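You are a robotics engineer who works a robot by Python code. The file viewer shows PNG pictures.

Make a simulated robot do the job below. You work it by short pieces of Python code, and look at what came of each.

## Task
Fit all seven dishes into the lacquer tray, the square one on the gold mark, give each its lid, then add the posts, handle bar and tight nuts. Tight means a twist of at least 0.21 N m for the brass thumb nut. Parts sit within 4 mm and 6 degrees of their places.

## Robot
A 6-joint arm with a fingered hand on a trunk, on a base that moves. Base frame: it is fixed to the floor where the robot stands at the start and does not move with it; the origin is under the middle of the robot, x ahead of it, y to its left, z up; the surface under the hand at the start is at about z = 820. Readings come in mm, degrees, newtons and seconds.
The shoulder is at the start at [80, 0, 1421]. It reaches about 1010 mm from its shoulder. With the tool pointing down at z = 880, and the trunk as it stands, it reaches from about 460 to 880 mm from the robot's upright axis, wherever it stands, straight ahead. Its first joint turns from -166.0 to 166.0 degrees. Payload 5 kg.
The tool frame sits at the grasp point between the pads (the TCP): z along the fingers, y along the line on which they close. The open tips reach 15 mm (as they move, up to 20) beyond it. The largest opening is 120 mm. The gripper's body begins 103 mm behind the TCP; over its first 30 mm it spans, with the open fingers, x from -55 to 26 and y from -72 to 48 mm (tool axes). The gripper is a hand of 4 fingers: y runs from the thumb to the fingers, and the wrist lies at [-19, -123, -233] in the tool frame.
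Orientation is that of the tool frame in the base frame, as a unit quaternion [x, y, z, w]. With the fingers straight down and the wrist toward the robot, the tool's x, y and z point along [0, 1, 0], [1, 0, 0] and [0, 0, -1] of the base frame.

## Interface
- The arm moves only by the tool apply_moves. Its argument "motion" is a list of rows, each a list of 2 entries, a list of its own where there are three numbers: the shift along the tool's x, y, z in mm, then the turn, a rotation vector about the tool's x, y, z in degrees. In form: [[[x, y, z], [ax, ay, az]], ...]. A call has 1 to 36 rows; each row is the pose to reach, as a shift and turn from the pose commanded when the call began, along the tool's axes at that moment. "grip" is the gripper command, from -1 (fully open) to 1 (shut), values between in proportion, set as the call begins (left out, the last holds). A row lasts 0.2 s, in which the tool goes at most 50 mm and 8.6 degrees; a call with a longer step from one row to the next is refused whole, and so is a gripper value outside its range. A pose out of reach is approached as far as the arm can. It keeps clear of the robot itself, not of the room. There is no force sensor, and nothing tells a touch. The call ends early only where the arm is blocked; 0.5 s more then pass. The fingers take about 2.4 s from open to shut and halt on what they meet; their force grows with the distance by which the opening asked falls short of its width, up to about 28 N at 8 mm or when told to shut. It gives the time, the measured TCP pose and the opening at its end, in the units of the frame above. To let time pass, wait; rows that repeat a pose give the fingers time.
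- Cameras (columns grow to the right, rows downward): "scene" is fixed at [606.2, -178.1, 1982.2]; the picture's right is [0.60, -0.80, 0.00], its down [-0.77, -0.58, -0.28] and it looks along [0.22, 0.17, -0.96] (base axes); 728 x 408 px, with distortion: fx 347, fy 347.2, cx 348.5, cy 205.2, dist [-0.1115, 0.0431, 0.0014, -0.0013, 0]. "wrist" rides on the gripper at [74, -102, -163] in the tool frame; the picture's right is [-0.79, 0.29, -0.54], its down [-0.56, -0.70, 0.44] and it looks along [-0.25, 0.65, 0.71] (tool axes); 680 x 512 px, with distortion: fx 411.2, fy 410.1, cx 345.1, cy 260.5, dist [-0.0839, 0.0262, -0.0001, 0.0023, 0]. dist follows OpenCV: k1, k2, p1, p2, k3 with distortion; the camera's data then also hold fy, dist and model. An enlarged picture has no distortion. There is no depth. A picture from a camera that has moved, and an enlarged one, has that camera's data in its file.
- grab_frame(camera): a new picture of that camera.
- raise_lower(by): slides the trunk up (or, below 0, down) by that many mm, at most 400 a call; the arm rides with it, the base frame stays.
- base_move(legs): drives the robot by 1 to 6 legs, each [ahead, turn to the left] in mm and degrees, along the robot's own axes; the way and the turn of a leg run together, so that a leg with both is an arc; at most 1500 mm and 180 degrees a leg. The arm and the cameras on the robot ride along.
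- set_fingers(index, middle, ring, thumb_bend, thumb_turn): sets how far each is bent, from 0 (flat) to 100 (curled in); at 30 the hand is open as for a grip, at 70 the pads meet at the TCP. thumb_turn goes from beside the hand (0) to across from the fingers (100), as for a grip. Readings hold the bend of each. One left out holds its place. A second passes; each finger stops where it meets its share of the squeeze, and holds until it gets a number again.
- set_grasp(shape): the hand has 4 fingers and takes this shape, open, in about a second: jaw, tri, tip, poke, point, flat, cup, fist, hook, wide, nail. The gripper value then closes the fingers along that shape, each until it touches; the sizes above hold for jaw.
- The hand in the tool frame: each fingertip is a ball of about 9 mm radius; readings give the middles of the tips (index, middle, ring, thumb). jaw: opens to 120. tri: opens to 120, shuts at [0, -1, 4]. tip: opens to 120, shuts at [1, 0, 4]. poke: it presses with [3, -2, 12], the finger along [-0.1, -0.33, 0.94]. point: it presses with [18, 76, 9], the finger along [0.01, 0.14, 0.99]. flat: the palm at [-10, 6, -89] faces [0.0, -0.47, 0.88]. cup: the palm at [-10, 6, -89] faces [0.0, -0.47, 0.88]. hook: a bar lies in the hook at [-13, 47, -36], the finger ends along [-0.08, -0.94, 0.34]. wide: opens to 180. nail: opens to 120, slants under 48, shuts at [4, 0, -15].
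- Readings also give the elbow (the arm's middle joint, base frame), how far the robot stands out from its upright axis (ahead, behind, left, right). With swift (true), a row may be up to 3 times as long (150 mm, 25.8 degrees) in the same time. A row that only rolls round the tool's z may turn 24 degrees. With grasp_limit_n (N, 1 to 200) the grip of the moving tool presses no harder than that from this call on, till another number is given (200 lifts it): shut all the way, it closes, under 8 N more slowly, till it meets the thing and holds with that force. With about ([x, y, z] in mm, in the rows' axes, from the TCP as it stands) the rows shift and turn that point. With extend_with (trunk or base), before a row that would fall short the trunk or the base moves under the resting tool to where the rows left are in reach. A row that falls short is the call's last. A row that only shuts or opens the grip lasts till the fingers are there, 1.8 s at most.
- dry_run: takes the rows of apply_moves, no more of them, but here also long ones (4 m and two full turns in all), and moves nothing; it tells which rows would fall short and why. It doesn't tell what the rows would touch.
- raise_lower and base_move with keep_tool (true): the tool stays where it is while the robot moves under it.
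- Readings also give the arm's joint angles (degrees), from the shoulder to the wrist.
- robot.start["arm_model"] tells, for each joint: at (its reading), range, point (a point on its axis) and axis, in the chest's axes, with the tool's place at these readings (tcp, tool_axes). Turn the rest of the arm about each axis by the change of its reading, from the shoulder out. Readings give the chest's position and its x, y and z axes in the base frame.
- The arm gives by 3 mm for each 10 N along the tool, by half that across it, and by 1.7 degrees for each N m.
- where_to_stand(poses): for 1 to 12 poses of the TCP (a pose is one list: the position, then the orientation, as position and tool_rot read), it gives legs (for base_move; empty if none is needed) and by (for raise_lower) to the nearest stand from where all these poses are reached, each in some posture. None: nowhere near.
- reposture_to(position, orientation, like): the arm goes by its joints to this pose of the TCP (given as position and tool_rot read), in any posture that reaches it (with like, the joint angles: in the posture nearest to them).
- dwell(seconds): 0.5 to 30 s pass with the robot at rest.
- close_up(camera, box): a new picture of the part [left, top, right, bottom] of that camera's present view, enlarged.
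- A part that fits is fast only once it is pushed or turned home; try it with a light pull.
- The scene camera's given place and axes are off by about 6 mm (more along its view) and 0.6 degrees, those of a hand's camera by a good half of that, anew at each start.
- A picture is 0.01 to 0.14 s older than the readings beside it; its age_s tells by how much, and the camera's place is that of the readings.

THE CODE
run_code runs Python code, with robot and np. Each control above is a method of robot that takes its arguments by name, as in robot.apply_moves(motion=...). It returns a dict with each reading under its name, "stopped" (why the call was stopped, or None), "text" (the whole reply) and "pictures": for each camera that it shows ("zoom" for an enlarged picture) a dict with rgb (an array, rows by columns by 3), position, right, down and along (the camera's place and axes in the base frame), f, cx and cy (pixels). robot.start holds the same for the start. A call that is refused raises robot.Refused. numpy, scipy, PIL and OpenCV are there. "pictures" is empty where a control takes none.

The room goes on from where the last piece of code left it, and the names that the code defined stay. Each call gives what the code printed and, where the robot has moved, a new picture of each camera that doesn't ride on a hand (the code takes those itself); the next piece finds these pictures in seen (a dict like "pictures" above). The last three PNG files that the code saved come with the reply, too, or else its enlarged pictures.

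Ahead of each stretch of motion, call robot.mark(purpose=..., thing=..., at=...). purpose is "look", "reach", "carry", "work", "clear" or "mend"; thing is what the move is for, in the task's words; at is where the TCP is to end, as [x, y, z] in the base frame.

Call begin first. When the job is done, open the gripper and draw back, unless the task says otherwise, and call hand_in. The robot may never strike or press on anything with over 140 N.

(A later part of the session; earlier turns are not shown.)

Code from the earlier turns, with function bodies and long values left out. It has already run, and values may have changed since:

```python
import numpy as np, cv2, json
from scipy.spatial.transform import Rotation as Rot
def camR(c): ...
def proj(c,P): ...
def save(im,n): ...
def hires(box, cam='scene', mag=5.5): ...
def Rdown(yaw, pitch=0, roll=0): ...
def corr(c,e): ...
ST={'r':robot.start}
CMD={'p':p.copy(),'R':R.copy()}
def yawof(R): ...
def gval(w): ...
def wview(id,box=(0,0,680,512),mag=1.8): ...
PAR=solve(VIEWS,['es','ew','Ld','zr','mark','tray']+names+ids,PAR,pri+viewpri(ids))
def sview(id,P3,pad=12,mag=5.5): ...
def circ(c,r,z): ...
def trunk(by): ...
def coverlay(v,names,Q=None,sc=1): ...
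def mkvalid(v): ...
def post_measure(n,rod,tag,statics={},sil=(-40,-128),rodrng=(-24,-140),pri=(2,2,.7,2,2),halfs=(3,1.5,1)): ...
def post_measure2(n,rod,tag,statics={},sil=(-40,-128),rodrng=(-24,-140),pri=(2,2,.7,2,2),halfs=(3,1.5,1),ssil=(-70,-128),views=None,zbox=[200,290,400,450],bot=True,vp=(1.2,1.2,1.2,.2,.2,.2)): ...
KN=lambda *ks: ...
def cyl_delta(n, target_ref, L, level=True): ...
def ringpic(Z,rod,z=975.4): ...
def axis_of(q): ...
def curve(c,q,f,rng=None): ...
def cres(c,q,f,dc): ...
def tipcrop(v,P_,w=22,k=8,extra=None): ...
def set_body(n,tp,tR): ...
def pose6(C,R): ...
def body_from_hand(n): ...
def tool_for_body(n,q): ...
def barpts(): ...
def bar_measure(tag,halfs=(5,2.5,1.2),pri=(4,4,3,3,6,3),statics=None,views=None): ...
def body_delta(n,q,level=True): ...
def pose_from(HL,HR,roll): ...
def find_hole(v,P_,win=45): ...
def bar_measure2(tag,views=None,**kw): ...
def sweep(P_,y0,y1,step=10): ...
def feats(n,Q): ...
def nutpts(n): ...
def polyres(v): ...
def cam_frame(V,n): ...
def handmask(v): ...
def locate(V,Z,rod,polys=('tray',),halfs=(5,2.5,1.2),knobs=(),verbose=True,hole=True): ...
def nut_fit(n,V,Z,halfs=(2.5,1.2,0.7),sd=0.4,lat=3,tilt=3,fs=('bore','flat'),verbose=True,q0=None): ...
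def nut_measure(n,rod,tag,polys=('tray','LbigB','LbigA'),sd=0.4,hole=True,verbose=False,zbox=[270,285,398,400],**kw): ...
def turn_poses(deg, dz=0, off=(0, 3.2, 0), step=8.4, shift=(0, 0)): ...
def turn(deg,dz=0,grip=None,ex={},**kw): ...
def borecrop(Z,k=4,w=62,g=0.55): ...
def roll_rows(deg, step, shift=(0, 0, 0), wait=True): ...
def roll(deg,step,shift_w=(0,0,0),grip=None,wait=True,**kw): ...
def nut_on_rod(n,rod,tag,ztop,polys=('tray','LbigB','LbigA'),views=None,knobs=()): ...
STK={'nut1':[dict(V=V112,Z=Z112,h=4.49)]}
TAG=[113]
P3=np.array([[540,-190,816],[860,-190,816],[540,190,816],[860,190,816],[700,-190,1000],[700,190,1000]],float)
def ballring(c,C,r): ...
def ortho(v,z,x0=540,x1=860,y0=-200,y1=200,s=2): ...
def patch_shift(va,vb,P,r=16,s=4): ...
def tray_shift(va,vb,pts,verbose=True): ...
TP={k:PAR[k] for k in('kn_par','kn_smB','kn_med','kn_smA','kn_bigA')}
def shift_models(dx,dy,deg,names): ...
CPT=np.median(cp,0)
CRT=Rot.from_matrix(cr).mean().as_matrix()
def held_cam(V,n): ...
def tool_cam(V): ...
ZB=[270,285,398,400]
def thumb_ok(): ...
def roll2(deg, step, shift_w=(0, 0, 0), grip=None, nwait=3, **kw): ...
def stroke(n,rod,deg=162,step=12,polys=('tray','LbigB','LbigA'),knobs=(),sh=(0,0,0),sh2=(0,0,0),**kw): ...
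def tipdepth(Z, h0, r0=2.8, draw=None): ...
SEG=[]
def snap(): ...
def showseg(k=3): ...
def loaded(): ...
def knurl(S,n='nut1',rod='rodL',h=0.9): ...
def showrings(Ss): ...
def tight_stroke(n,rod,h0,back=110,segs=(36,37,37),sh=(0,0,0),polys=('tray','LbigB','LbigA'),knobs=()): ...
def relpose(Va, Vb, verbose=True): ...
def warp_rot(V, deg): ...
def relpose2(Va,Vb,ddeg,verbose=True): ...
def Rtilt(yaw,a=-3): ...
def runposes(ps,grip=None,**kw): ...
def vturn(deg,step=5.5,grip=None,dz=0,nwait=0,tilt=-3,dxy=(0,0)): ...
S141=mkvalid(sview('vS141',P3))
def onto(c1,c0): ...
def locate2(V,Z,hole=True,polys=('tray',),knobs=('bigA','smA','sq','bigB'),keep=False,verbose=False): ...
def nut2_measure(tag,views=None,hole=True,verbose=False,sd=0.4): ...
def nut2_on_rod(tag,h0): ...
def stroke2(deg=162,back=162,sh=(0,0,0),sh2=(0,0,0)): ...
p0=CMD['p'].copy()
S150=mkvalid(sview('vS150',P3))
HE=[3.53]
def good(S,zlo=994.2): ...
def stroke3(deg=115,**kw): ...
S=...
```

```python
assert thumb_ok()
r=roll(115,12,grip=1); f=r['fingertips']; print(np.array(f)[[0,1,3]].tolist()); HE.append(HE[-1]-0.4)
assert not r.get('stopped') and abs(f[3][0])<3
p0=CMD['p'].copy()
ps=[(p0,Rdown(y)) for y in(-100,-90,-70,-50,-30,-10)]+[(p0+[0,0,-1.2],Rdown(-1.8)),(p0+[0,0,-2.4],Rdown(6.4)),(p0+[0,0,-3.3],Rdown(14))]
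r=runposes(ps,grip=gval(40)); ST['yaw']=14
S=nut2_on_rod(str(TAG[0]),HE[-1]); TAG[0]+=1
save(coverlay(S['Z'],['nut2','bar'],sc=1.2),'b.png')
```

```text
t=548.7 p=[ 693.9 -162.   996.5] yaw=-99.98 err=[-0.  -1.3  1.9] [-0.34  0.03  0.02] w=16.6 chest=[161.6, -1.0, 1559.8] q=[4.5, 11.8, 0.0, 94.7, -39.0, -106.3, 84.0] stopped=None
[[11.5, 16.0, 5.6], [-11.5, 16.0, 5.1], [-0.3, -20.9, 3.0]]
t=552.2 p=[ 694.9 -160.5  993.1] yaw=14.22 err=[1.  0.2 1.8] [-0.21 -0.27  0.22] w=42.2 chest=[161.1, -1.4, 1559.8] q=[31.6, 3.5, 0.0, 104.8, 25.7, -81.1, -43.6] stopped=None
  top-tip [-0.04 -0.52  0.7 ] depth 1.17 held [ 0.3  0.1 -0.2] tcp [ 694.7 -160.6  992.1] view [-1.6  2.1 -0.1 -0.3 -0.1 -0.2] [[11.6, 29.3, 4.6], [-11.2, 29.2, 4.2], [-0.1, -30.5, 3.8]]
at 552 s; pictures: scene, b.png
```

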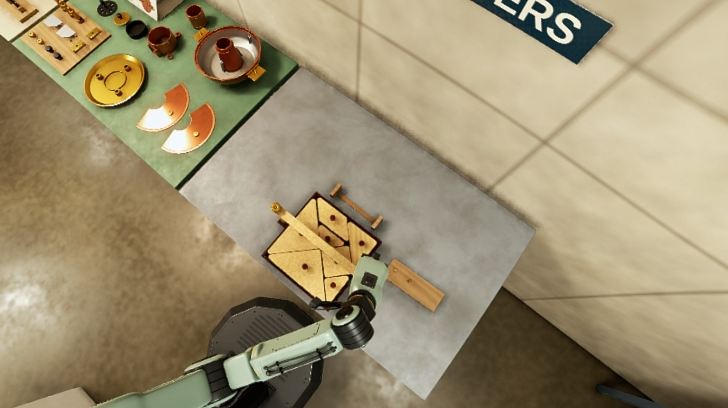

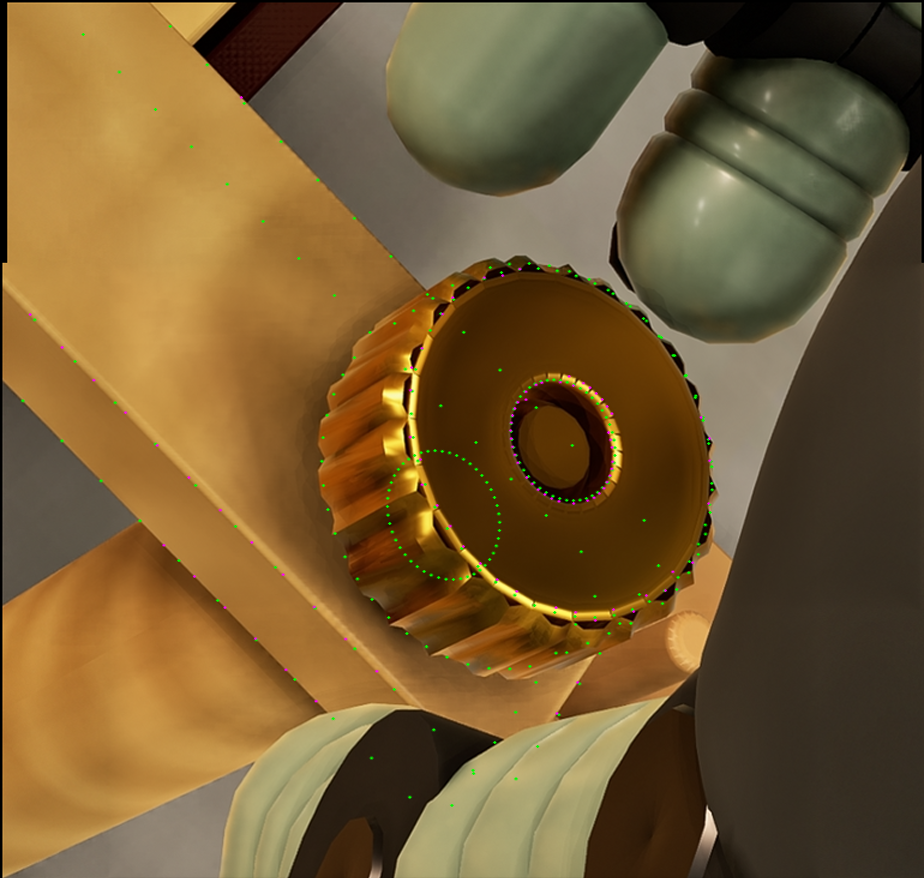

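```python
def snap2():
    Z=hires(ZB,cam='wrist',mag=6); V=wview('x'); SEG.append(dict(Z=Z,V=V,r=ST['r'],yaw=yawof(CMD['R']))); f=np.array(ST['r']['fingertips']); print('   tips',f[[0,1,3]].tolist(),'w',ST['r']['width'])
XG=cam_frame(S['V'],'nut2')[0]; snap2(); knurl(SEG[-1]); k0=len(SEG)-1
XG=XG+CRT.T@np.array([0,0,-1.5])
roll2(56,10,(0,0,-1.5),grip=1,nwait=5,grasp_limit_n=200); snap2()
showrings(SEG[k0:]); showseg(2)
```

```text
tips [[11.6, 29.3, 4.6], [-11.2, 29.2, 4.2], [-0.1, -30.5, 3.8]] w 42.2
t=555.1 p=[ 697.  -160.1  992.3] yaw=-41.59 err=[3.1 0.6 2.5] [-0.6  -0.9   0.41] w=17.7 chest=[159.6, 0.8, 1559.5] q=[14.7, -2.0, 0.0, 110.6, -16.7, -74.3, 26.6] stopped=None
   tips [[11.0, 13.7, 3.6], [-11.6, 21.4, 6.1], [-1.4, -21.3, 2.7]] w 17.7
14 [ 0.2  0.1 -0.2]
-42 [-1.1 -1.1 -1.7]
at 555 s; pictures: scene, b.png, a.png
```

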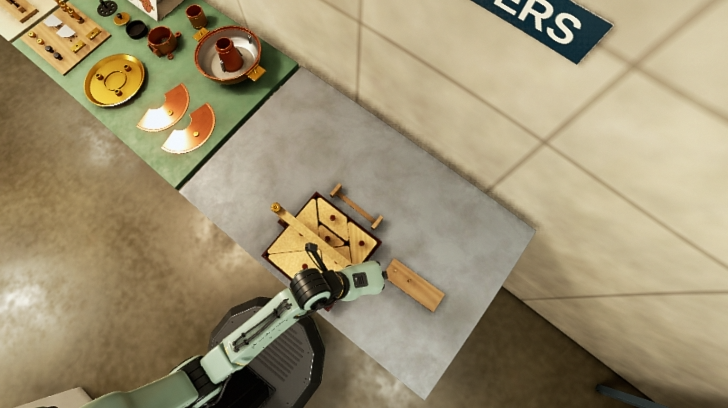

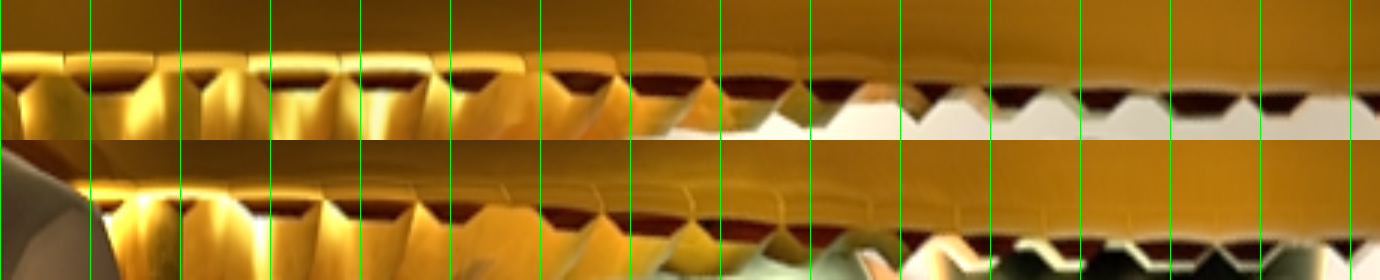

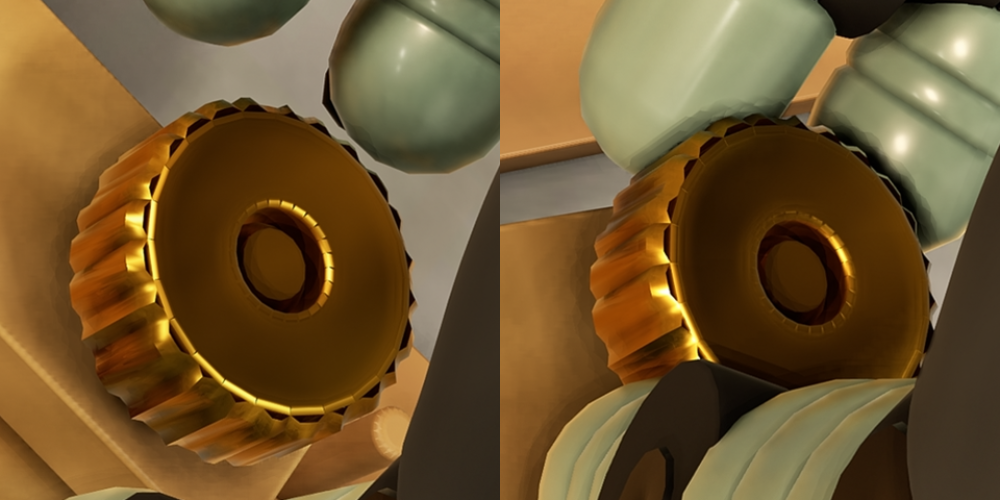

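```python
HE.append(HE[-1]-53/360*1.25)
p0=CMD['p'].copy(); d=np.array([0,0,0.9]); ys=np.linspace(-42,14,9)[1:]
ps=[(p0,CMD['R'])]+[(p0+d*min(1,(i+1)/3),Rtilt(y,-4*min(1,(i+1)/4))) for i,y in enumerate(ys)]
r=runposes(ps,grip=gval(40)); ST['yaw']=14
S=nut2_on_rod(str(TAG[0]),HE[-1]); TAG[0]+=1
save(coverlay(S['Z'],['nut2','bar'],sc=1.2),'a.png')
XG=cam_frame(S['V'],'nut2')[0]; snap2(); SEG[-1]['yaw']=14; k0=len(SEG)-1; showrings(SEG[-2:])
```

```text
t=559.2 p=[ 694.4 -161.2  991.5] yaw=14.16 err=[ 0.5 -0.5  0.8] [-0.14 -0.27  0.14] w=42.1 chest=[160.0, 1.3, 1560.8] q=[33.4, 1.7, 0.0, 104.9, 29.8, -77.7, -46.4] stopped=None
  top-tip [ 0.42 -0.55  0.51] depth 0.84 held [-0.3  1.  -1.3] tcp [ 694.2 -160.3  990.7] view [-0.3  1.8 -0.2 -0.3  0.1  0. ] [[10.6, 29.5, 3.1], [-11.3, 28.7, 5.4], [0.2, -30.9, 3.3]]
   tips [[10.6, 29.5, 3.1], [-11.3, 28.7, 5.4], [0.2, -30.9, 3.3]] w 42.1
-42 [-1.1 -1.1 -1.7]
14 [-0.3  1.1 -1.3]
at 559 s; pictures: scene, a.png, b.png
```

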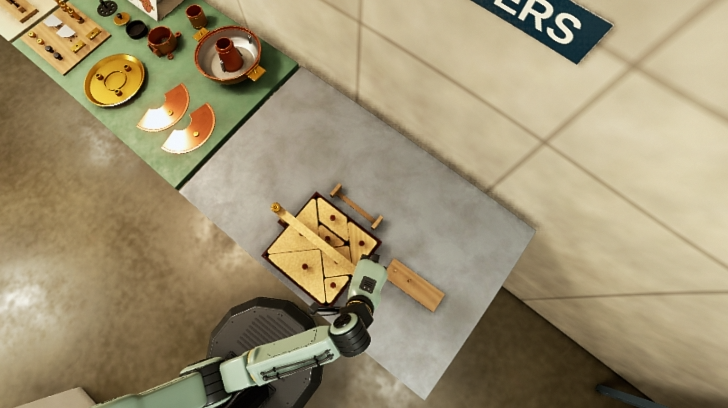

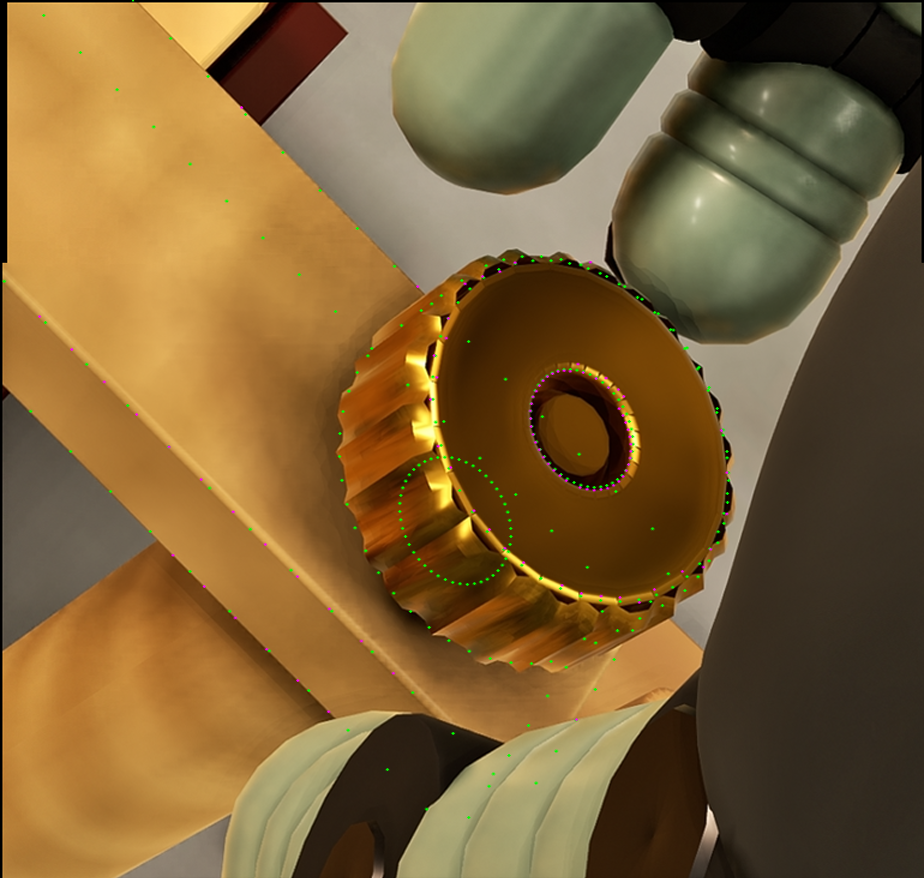

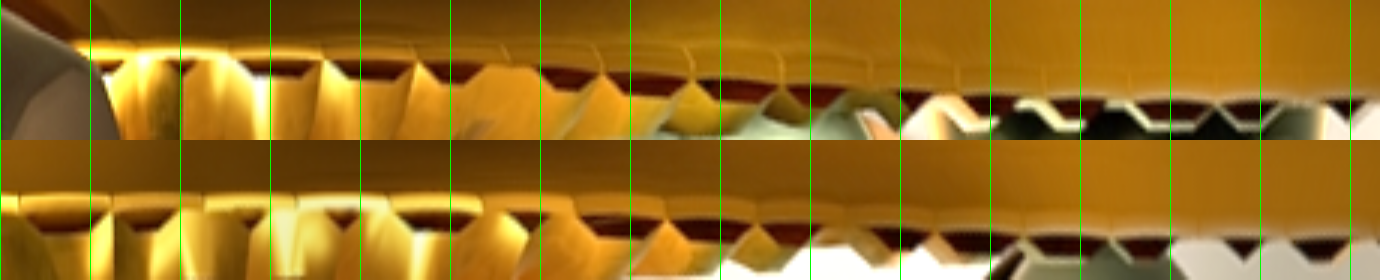

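```python
XG=XG+CRT.T@np.array([0,0,0.8]); assert thumb_ok()
vturn(28,step=7,grip=1,dz=1.0,nwait=5,tilt=-4)
if not loaded(): vturn(27,step=7,tilt=-4)
showrings(SEG[k0:]); showseg(2)
```

```text
t=561.5 p=[ 694.5 -159.   991.4] yaw=-13.90 err=[ 0.6  1.7 -0.3] [-0.05 -0.4   0.1 ] w=16.8 chest=[160.5, 1.4, 1558.7] q=[24.8, -4.0, 0.0, 111.4, 7.8, -66.8, -11.2] stopped=None
   tips [[12.7, 13.7, 4.4], [-11.4, 16.6, 5.2], [-1.6, -20.7, 3.5]] w 16.8
t=562.7 p=[ 696.6 -158.7  993.3] yaw=-40.41 err=[2.7 2.  1.6] [-0.4  -0.6   0.59] w=15.4 chest=[160.9, 0.2, 1560.8] q=[14.0, -4.1, 0.0, 111.4, -18.3, -69.6, 27.0] stopped=None
   tips [[11.6, 13.3, 4.0], [-9.6, 21.0, 5.9], [-3.6, -21.4, 3.0]] w 15.4
14 [-0.3  1.1 -1.3]
-14 [-1.6  1.  -0.6]
-41 [-2.1 -0.2 -0.8]
at 563 s; pictures: scene, b.png, a.png
```

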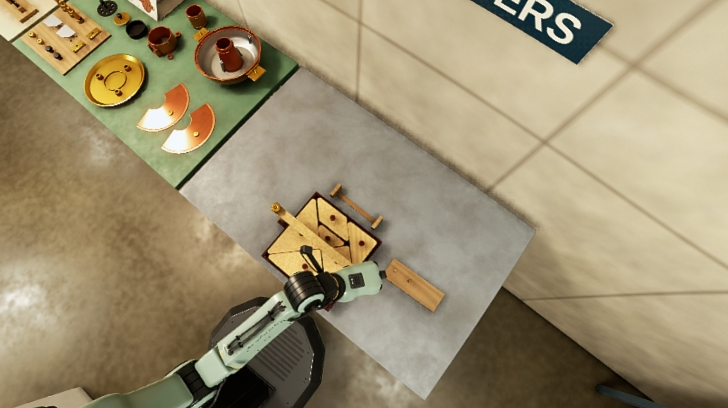

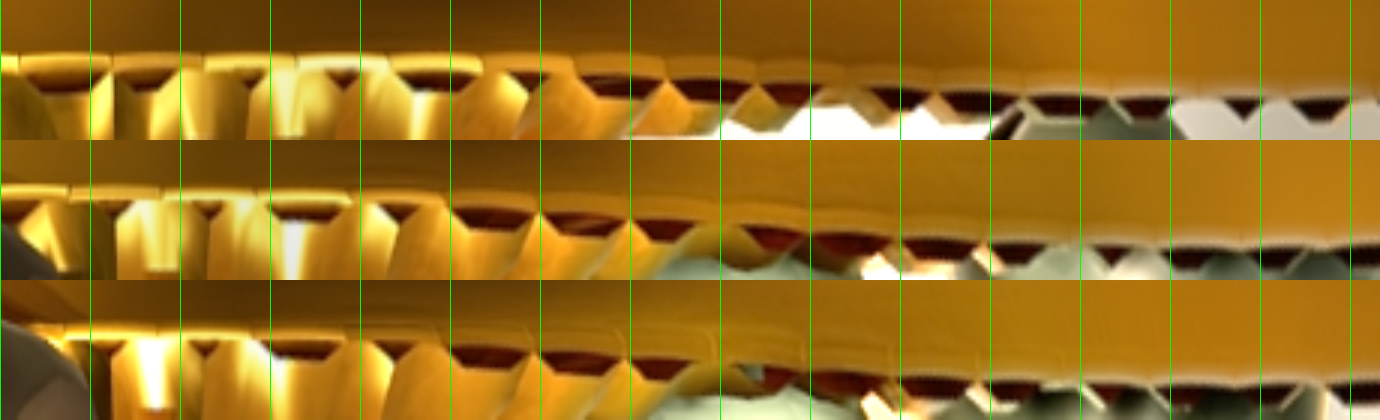

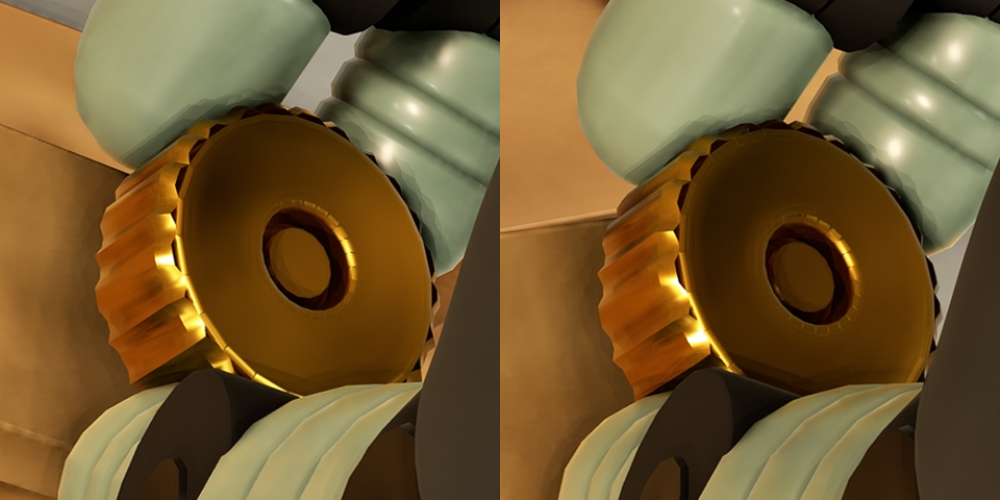

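```python
def Rt2(yaw,a=-5,b=-5): return Rdown(yaw)@Rot.from_euler('xy',[a,b],degrees=True).as_matrix()
def vturn2(deg,step=5.5,grip=None,dz=0,nwait=0,dxy=(0,0)):
    y0=ST['yaw']; p=CMD['p']+[dxy[0],dxy[1],dz]; n=int(np.ceil(abs(deg)/step))
    ps=[(p,Rt2(y0))]*nwait+[(p,Rt2(y0-deg*(i+1)/n)) for i in range(n)]
    r=runposes(ps,grip); ST['yaw']=y0-deg; snap(); SEG[-1]['yaw']=ST['yaw']; return r
p0=CMD['p'].copy(); d=np.array([0,0,0.7]); ys=np.linspace(-41,12,9)[1:]
ps=[(p0,CMD['R'])]+[(p0+d*min(1,(i+1)/3),Rt2(y,-4-(i+1)/8,-5*(i+1)/8)) for i,y in enumerate(ys)]
r=runposes(ps,grip=gval(40)); ST['yaw']=12
S=nut2_on_rod(str(TAG[0]),0.4); TAG[0]+=1
save(coverlay(S['Z'],['nut2','bar'],sc=1.2),'a.png')
XG=cam_frame(S['V'],'nut2')[0]; snap2(); SEG[-1]['yaw']=12; k0=len(SEG)-1; showrings(SEG[-2:])
tp,tR=tool_cam(S['V']); print('closed tip heights',[(tp+tR@np.array(t))[2].round(1) for t in([11.7,16,4.8],[-11.7,16,4.8],[0,-21,3.2])])
```

```text
t=566.2 p=[ 695.1 -161.   993. ] yaw=12.84 err=[ 1.2 -0.3  0.6] [-0.09 -0.18  0.39] w=41.6 chest=[159.2, 0.5, 1559.8] q=[31.3, -0.8, 0.0, 107.9, 25.6, -73.1, -45.5] stopped=None
  top-tip [ 1.43 -0.92  0.39] depth 0.78 held [0.3 1.7 1.2] tcp [ 694.5 -161.3  993.1] view [ 0.6  1.4 -0.2  0.1  0.  -0.1] [[11.1, 29.3, 4.1], [-10.5, 28.2, 3.8], [-0.3, -29.7, 2.8]]
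   tips [[11.1, 29.3, 4.1], [-10.5, 28.2, 3.8], [-0.3, -29.7, 2.8]] w 41.6
-41 [-2.1 -0.2 -0.8]
12 [0.2 1.7 1.3]
closed tip heights [np.float64(988.7), np.float64(990.8), np.float64(988.1)]
at 566 s; pictures: scene, a.png, b.png
```

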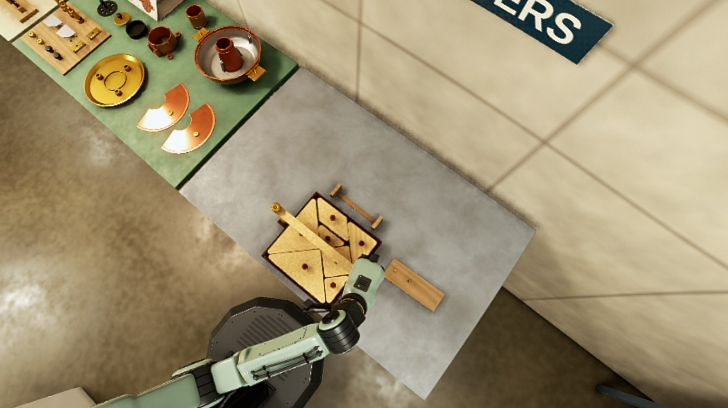

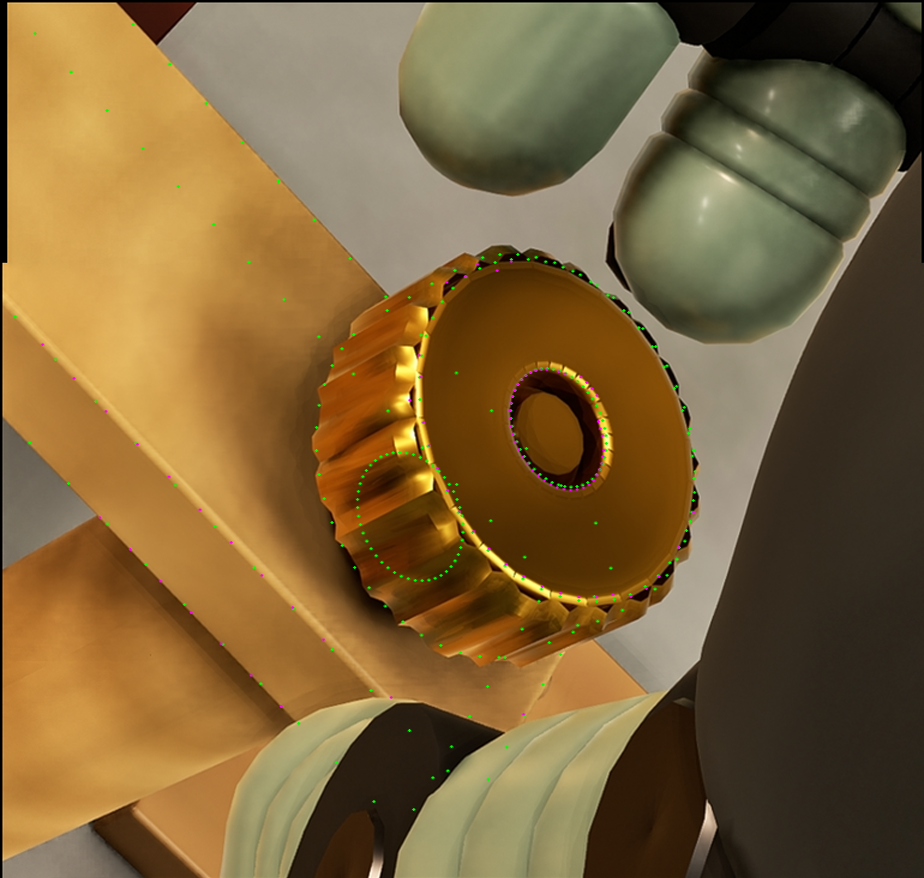

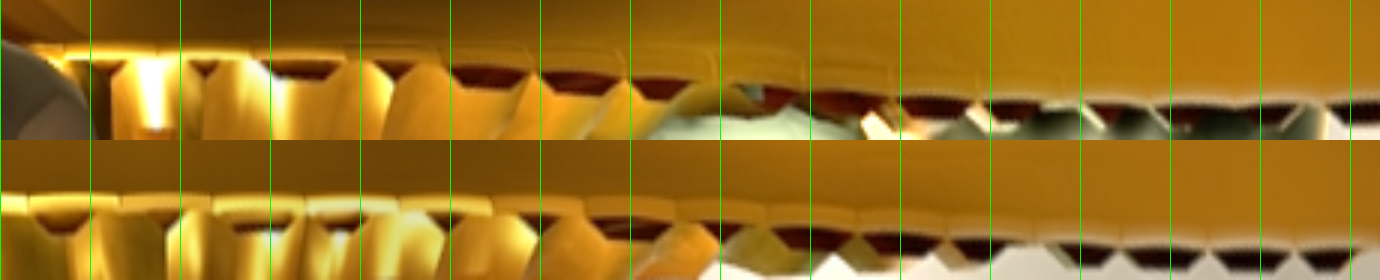

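```python
XG=XG+CRT.T@np.array([0,0,-1.3]); assert thumb_ok()
vturn2(26,step=6.5,grip=1,dz=-1.2,nwait=5); relpose2(SEG[-2]['V'],SEG[-1]['V'],-26)
showrings(SEG[k0:]); showseg(2)
```

```text
t=568.4 p=[ 694.5 -160.8  993. ] yaw=-13.35 err=[ 0.6 -0.1  1.8] [-0.32 -0.31  0.19] w=15.9 chest=[158.0, 0.0, 1559.5] q=[21.9, -4.9, 0.0, 112.1, 1.7, -64.7, -10.2] stopped=None
   tips [[10.4, 12.8, 2.9], [-11.3, 12.3, 2.3], [-0.5, -16.9, 1.5]] w 15.9
131 dTCP [ 0.29 -0.69  0.  ] drot [  0.625   0.48  -25.76 ] excess 0.24 res 4.69
12 [0.2 1.7 1.3]
-14 [ 0.2  0.8 -0.1]
at 568 s; pictures: scene, b.png, a.png
```

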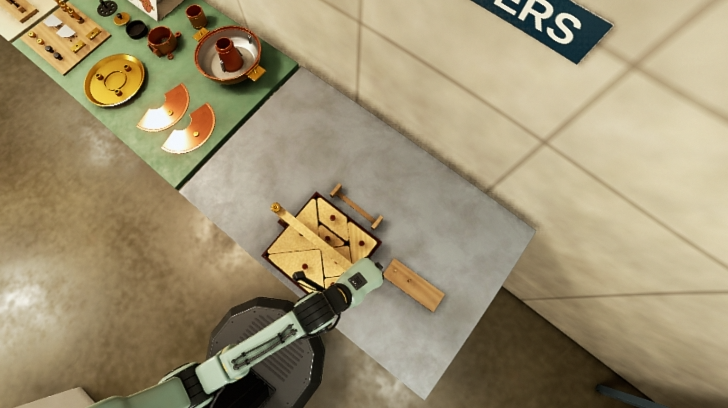

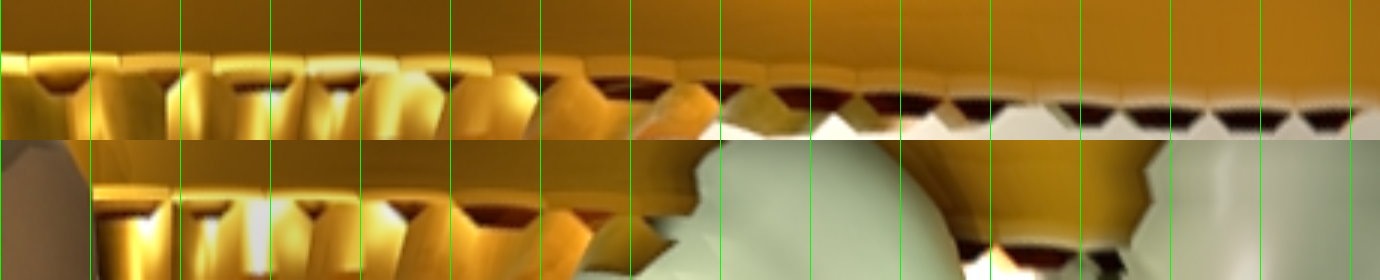

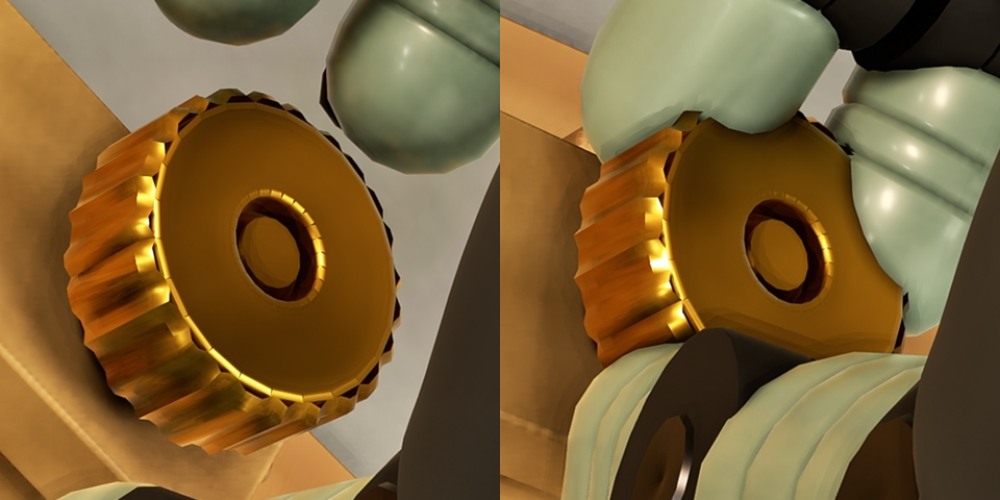

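```python
p0=CMD['p'].copy(); d=np.array([0,0,-0.6]); ys=np.linspace(-14,14,5)[1:]
ps=[(p0,CMD['R'])]+[(p0+d*(i+1)/4,Rt2(y,-5+(i+1)/4,-5+5*(i+1)/4)) for i,y in enumerate(ys)]
r=runposes(ps,grip=gval(40)); ST['yaw']=14
S=nut2_on_rod(str(TAG[0]),0.4); TAG[0]+=1
XG=cam_frame(S['V'],'nut2')[0]; snap2(); SEG[-1]['yaw']=14; k0=len(SEG)-1
tp,tR=tool_cam(S['V']); hs=[(tp+tR@np.array(t))[2].round(1) for t in([11.7,16,4.8],[-11.7,16,4.8],[0,-21,3.2])]; print('closed tip heights',hs)
if max(hs)<988.2 and np.linalg.norm(S['held'][:2]-[0,0.8])<2 and thumb_ok():
    vturn(28,step=5.6,grip=1,nwait=1,tilt=-4)
showrings(SEG[k0-1:]); showseg(2)
```

```text
t=571.5 p=[ 695.  -162.   991.1] yaw=13.99 err=[ 1.1 -1.3  0.5] [-0.06 -0.17 -0.02] w=40.5 chest=[159.5, 0.2, 1559.7] q=[33.3, 2.0, 0.0, 104.8, 29.5, -77.7, -46.0] stopped=None
  top-tip [ 1.22 -0.88  0.47] depth 0.75 held [ 0.4  0.4 -0.5] tcp [ 695.8 -161.2  991.5] view [ 1.2  0.2  0.1 -0.1  0.   0. ] [[10.6, 27.6, 4.8], [-10.5, 29.3, 4.7], [-0.3, -30.4, 3.4]]
   tips [[10.6, 27.6, 4.8], [-10.5, 29.3, 4.7], [-0.3, -30.4, 3.4]] w 40.5
closed tip heights [np.float64(987.9), np.float64(987.9), np.float64(986.8)]
t=573.8 p=[ 696.4 -159.2  991.8] yaw=-13.25 err=[2.5 1.5 1.2] [-0.2  -0.79  0.75] w=11.4 chest=[161.4, 2.7, 1558.7] q=[25.1, -4.0, 0.0, 111.2, 8.6, -66.2, -12.4] stopped=None
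   tips [[10.4, 8.5, 3.6], [-10.7, 15.3, 5.1], [-4.2, -19.0, 1.8]] w 11.4
-14 [ 0.2  0.8 -0.1]
14 [ 0.4  0.4 -0.6]
-14 [-1.8 -0.8 -0.6]
at 574 s; pictures: scene, b.png, a.png
```

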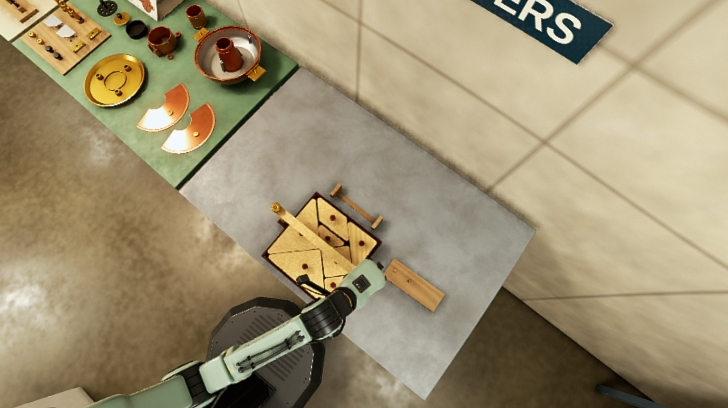

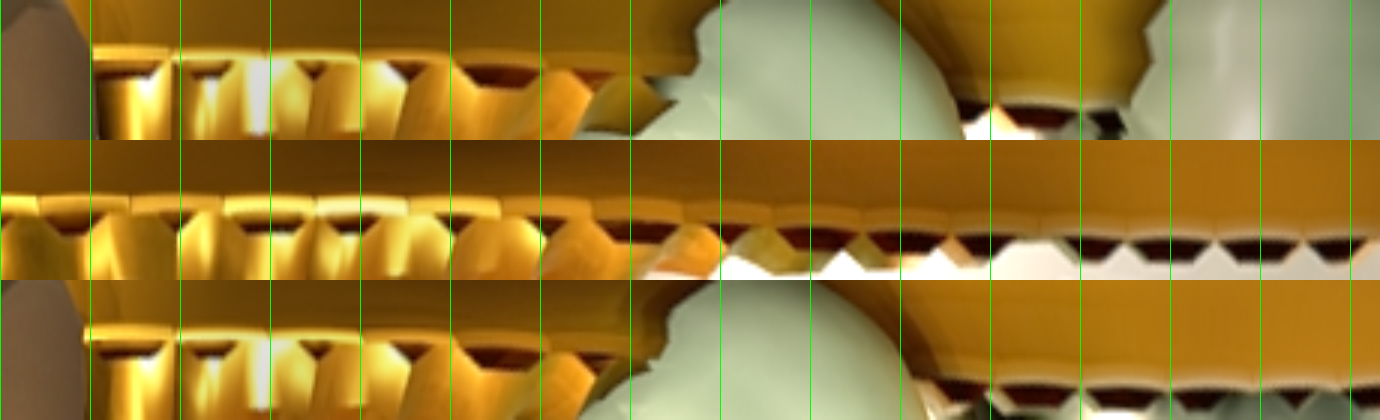

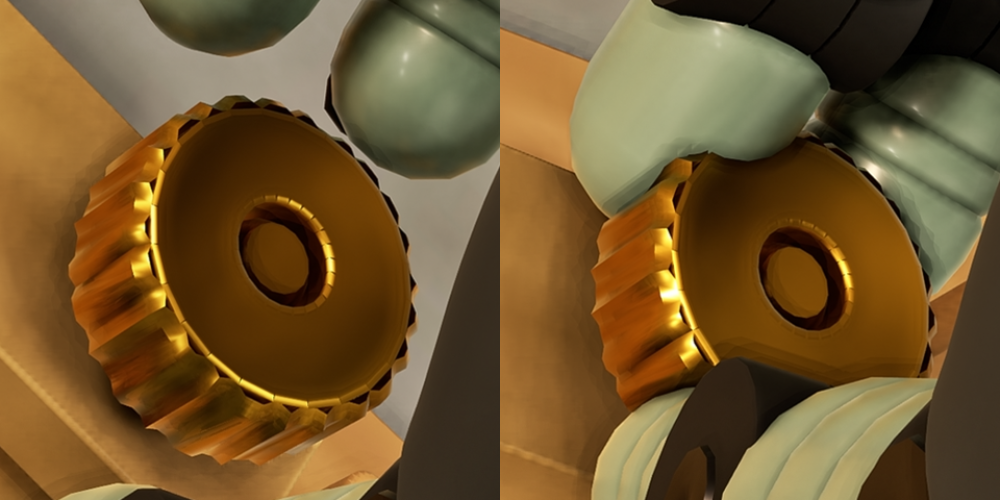

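```python
def fingerover(S):
    Z=S['Z']; c=corr(Z,PAR['ew']); R=camR(c).T@CRT.T; p=c['position']-R@CPT; im=(255*(Z['rgb']/255.)**0.7).astype(np.uint8).copy()
    for k in (0,1,3):
        th=np.array(S['r']['fingertips'][k])
        for u in proj(c,ballring(c,p+R@th,9)): cv2.circle(im,tuple(u.round().astype(int).tolist()),1,(255,0,0),-1)
    C=p+R@S['held']
    for rad,dz in((4.3,0),(11.2,0),(13.2,-11)):
        for u in proj(c,circ(C,rad,C[2]+dz)): cv2.circle(im,tuple(u.round().astype(int).tolist()),1,(0,255,0),-1)
    return im[:690,:765]
save(np.concatenate([fingerover(SEG[-3]),fingerover(SEG[-1])],1),'a.png')
showrings(SEG[-7:])
```

```text
14 [-0.3  1.1 -1.3]
-14 [-1.6  1.  -0.6]
-41 [-2.1 -0.2 -0.8]
12 [0.2 1.7 1.3]
-14 [ 0.2  0.8 -0.1]
14 [ 0.4  0.4 -0.6]
-14 [-1.8 -0.8 -0.6]
at 574 s; pictures: a.png, b.png
```

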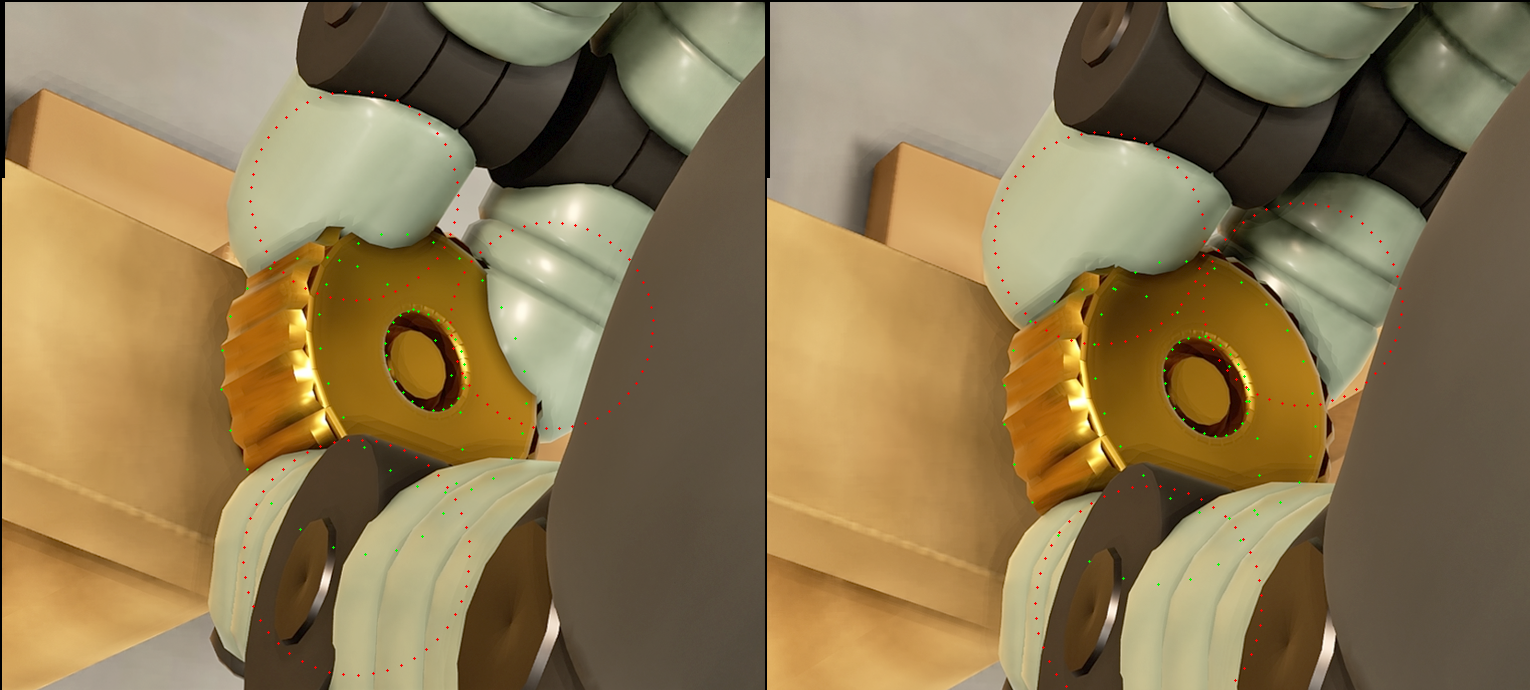

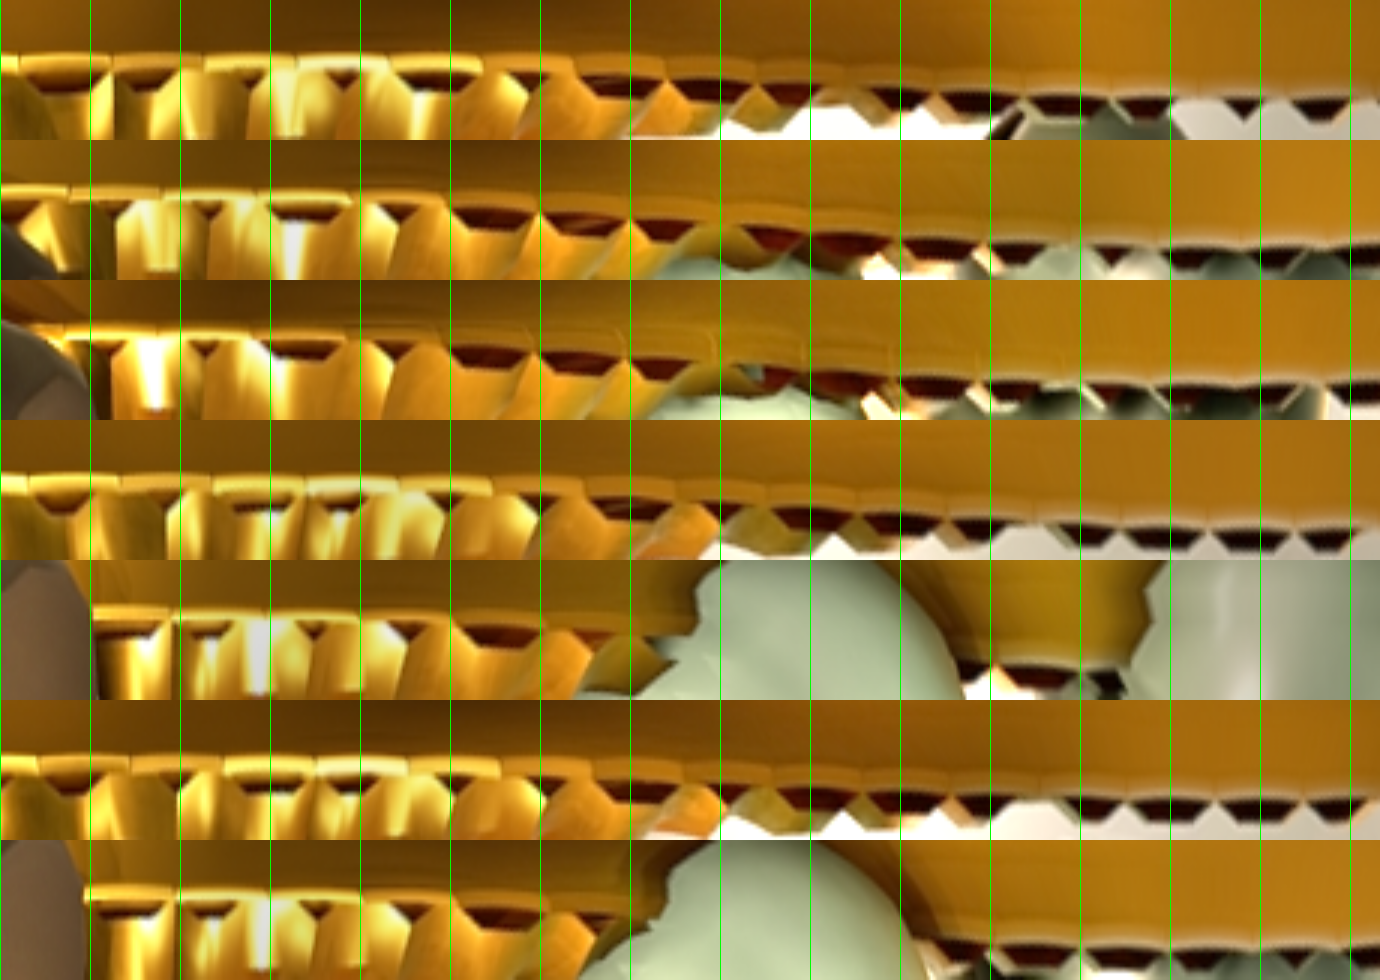

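```python
vturn(8,step=2.7,tilt=-4); relpose2(SEG[-2]['V'],SEG[-1]['V'],-8)
showrings(SEG[k0:]); showseg(2)
```

```text
t=574.9 p=[ 693.3 -164.2  992.8] yaw=-22.01 err=[-0.6 -3.5  2.2] [-0.17  0.24 -0.02] w=9.2 chest=[158.3, -0.5, 1560.6] q=[22.1, -4.2, 0.0, 111.9, -0.2, -66.9, -0.1] stopped=None
   tips [[11.9, 12.8, 5.2], [-10.7, 5.5, 1.2], [1.7, -17.8, 2.3]] w 9.2
140 dTCP [-2.72 -4.5   1.59] drot [ 0.322  1.053 -8.769] excess -0.769 res 0.95
14 [ 0.4  0.4 -0.6]
-14 [-1.8 -0.8 -0.6]
-22 [ 3.8 -0.3 -0.5]
at 575 s; pictures: scene, b.png, a.png
```

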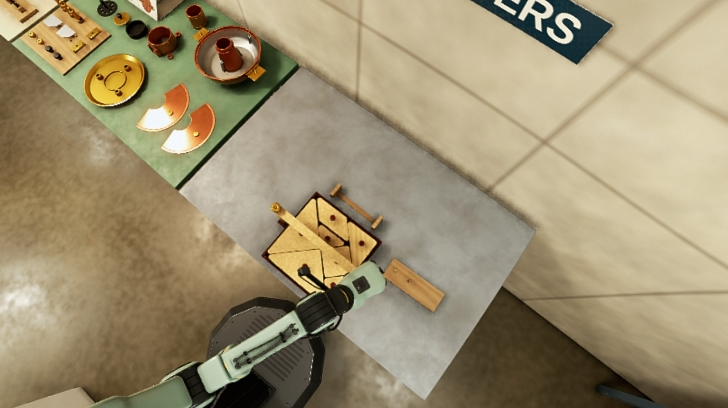

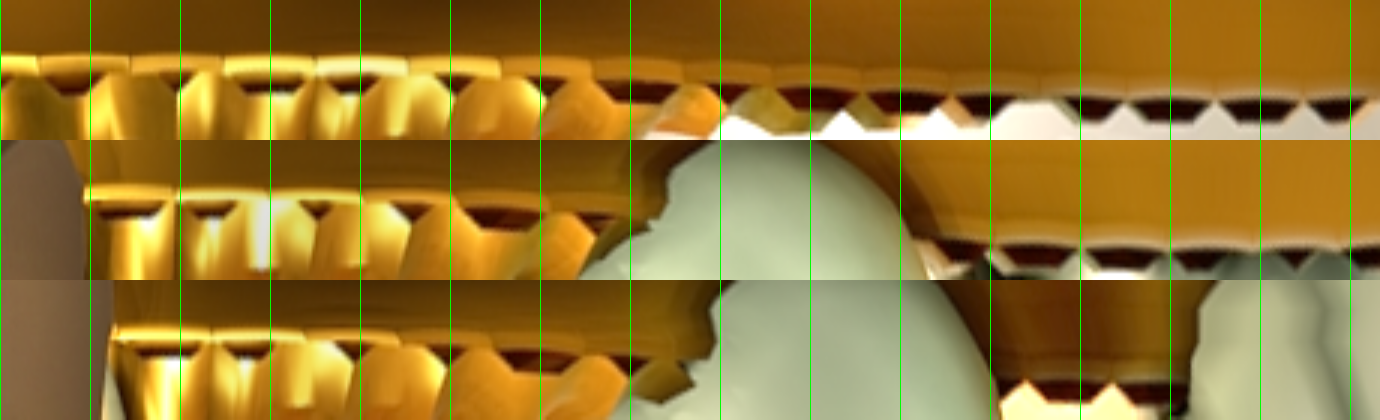

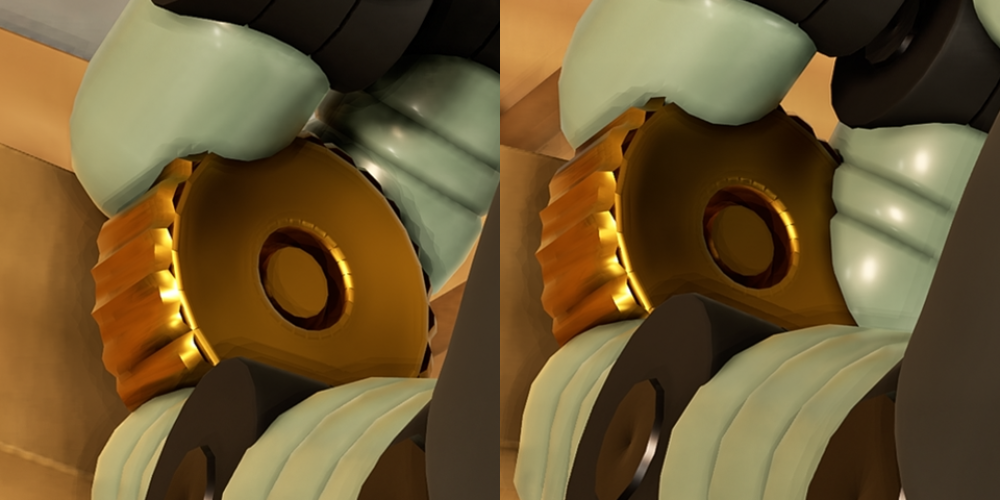

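```python
vturn(18,step=4.5,tilt=-4); relpose2(SEG[-2]['V'],SEG[-1]['V'],-18)
showrings(SEG[k0:]); showseg(2)
```

```text
t=576.2 p=[ 690.1 -162.4  994.9] yaw=-40.30 err=[-3.8 -1.7  4.3] [-0.33 -0.2  -0.31] w=1.5 chest=[156.5, -0.8, 1559.7] q=[14.7, -4.1, 0.0, 111.8, -17.8, -70.3, 25.8] stopped=None
   tips [[18.2, 11.7, 6.4], [-12.3, -10.5, -5.1], [0.1, -13.8, 2.5]] w 1.5
80 dTCP [-3.55 -1.8   3.02] drot [ 9.8100e-01  7.0000e-03 -1.8032e+01] excess -0.032 res 2.61
14 [ 0.4  0.4 -0.6]
-14 [-1.8 -0.8 -0.6]
-22 [ 3.8 -0.3 -0.5]
-40 [ 0.2  1.1 -0.5]
at 576 s; pictures: scene, b.png, a.png
```

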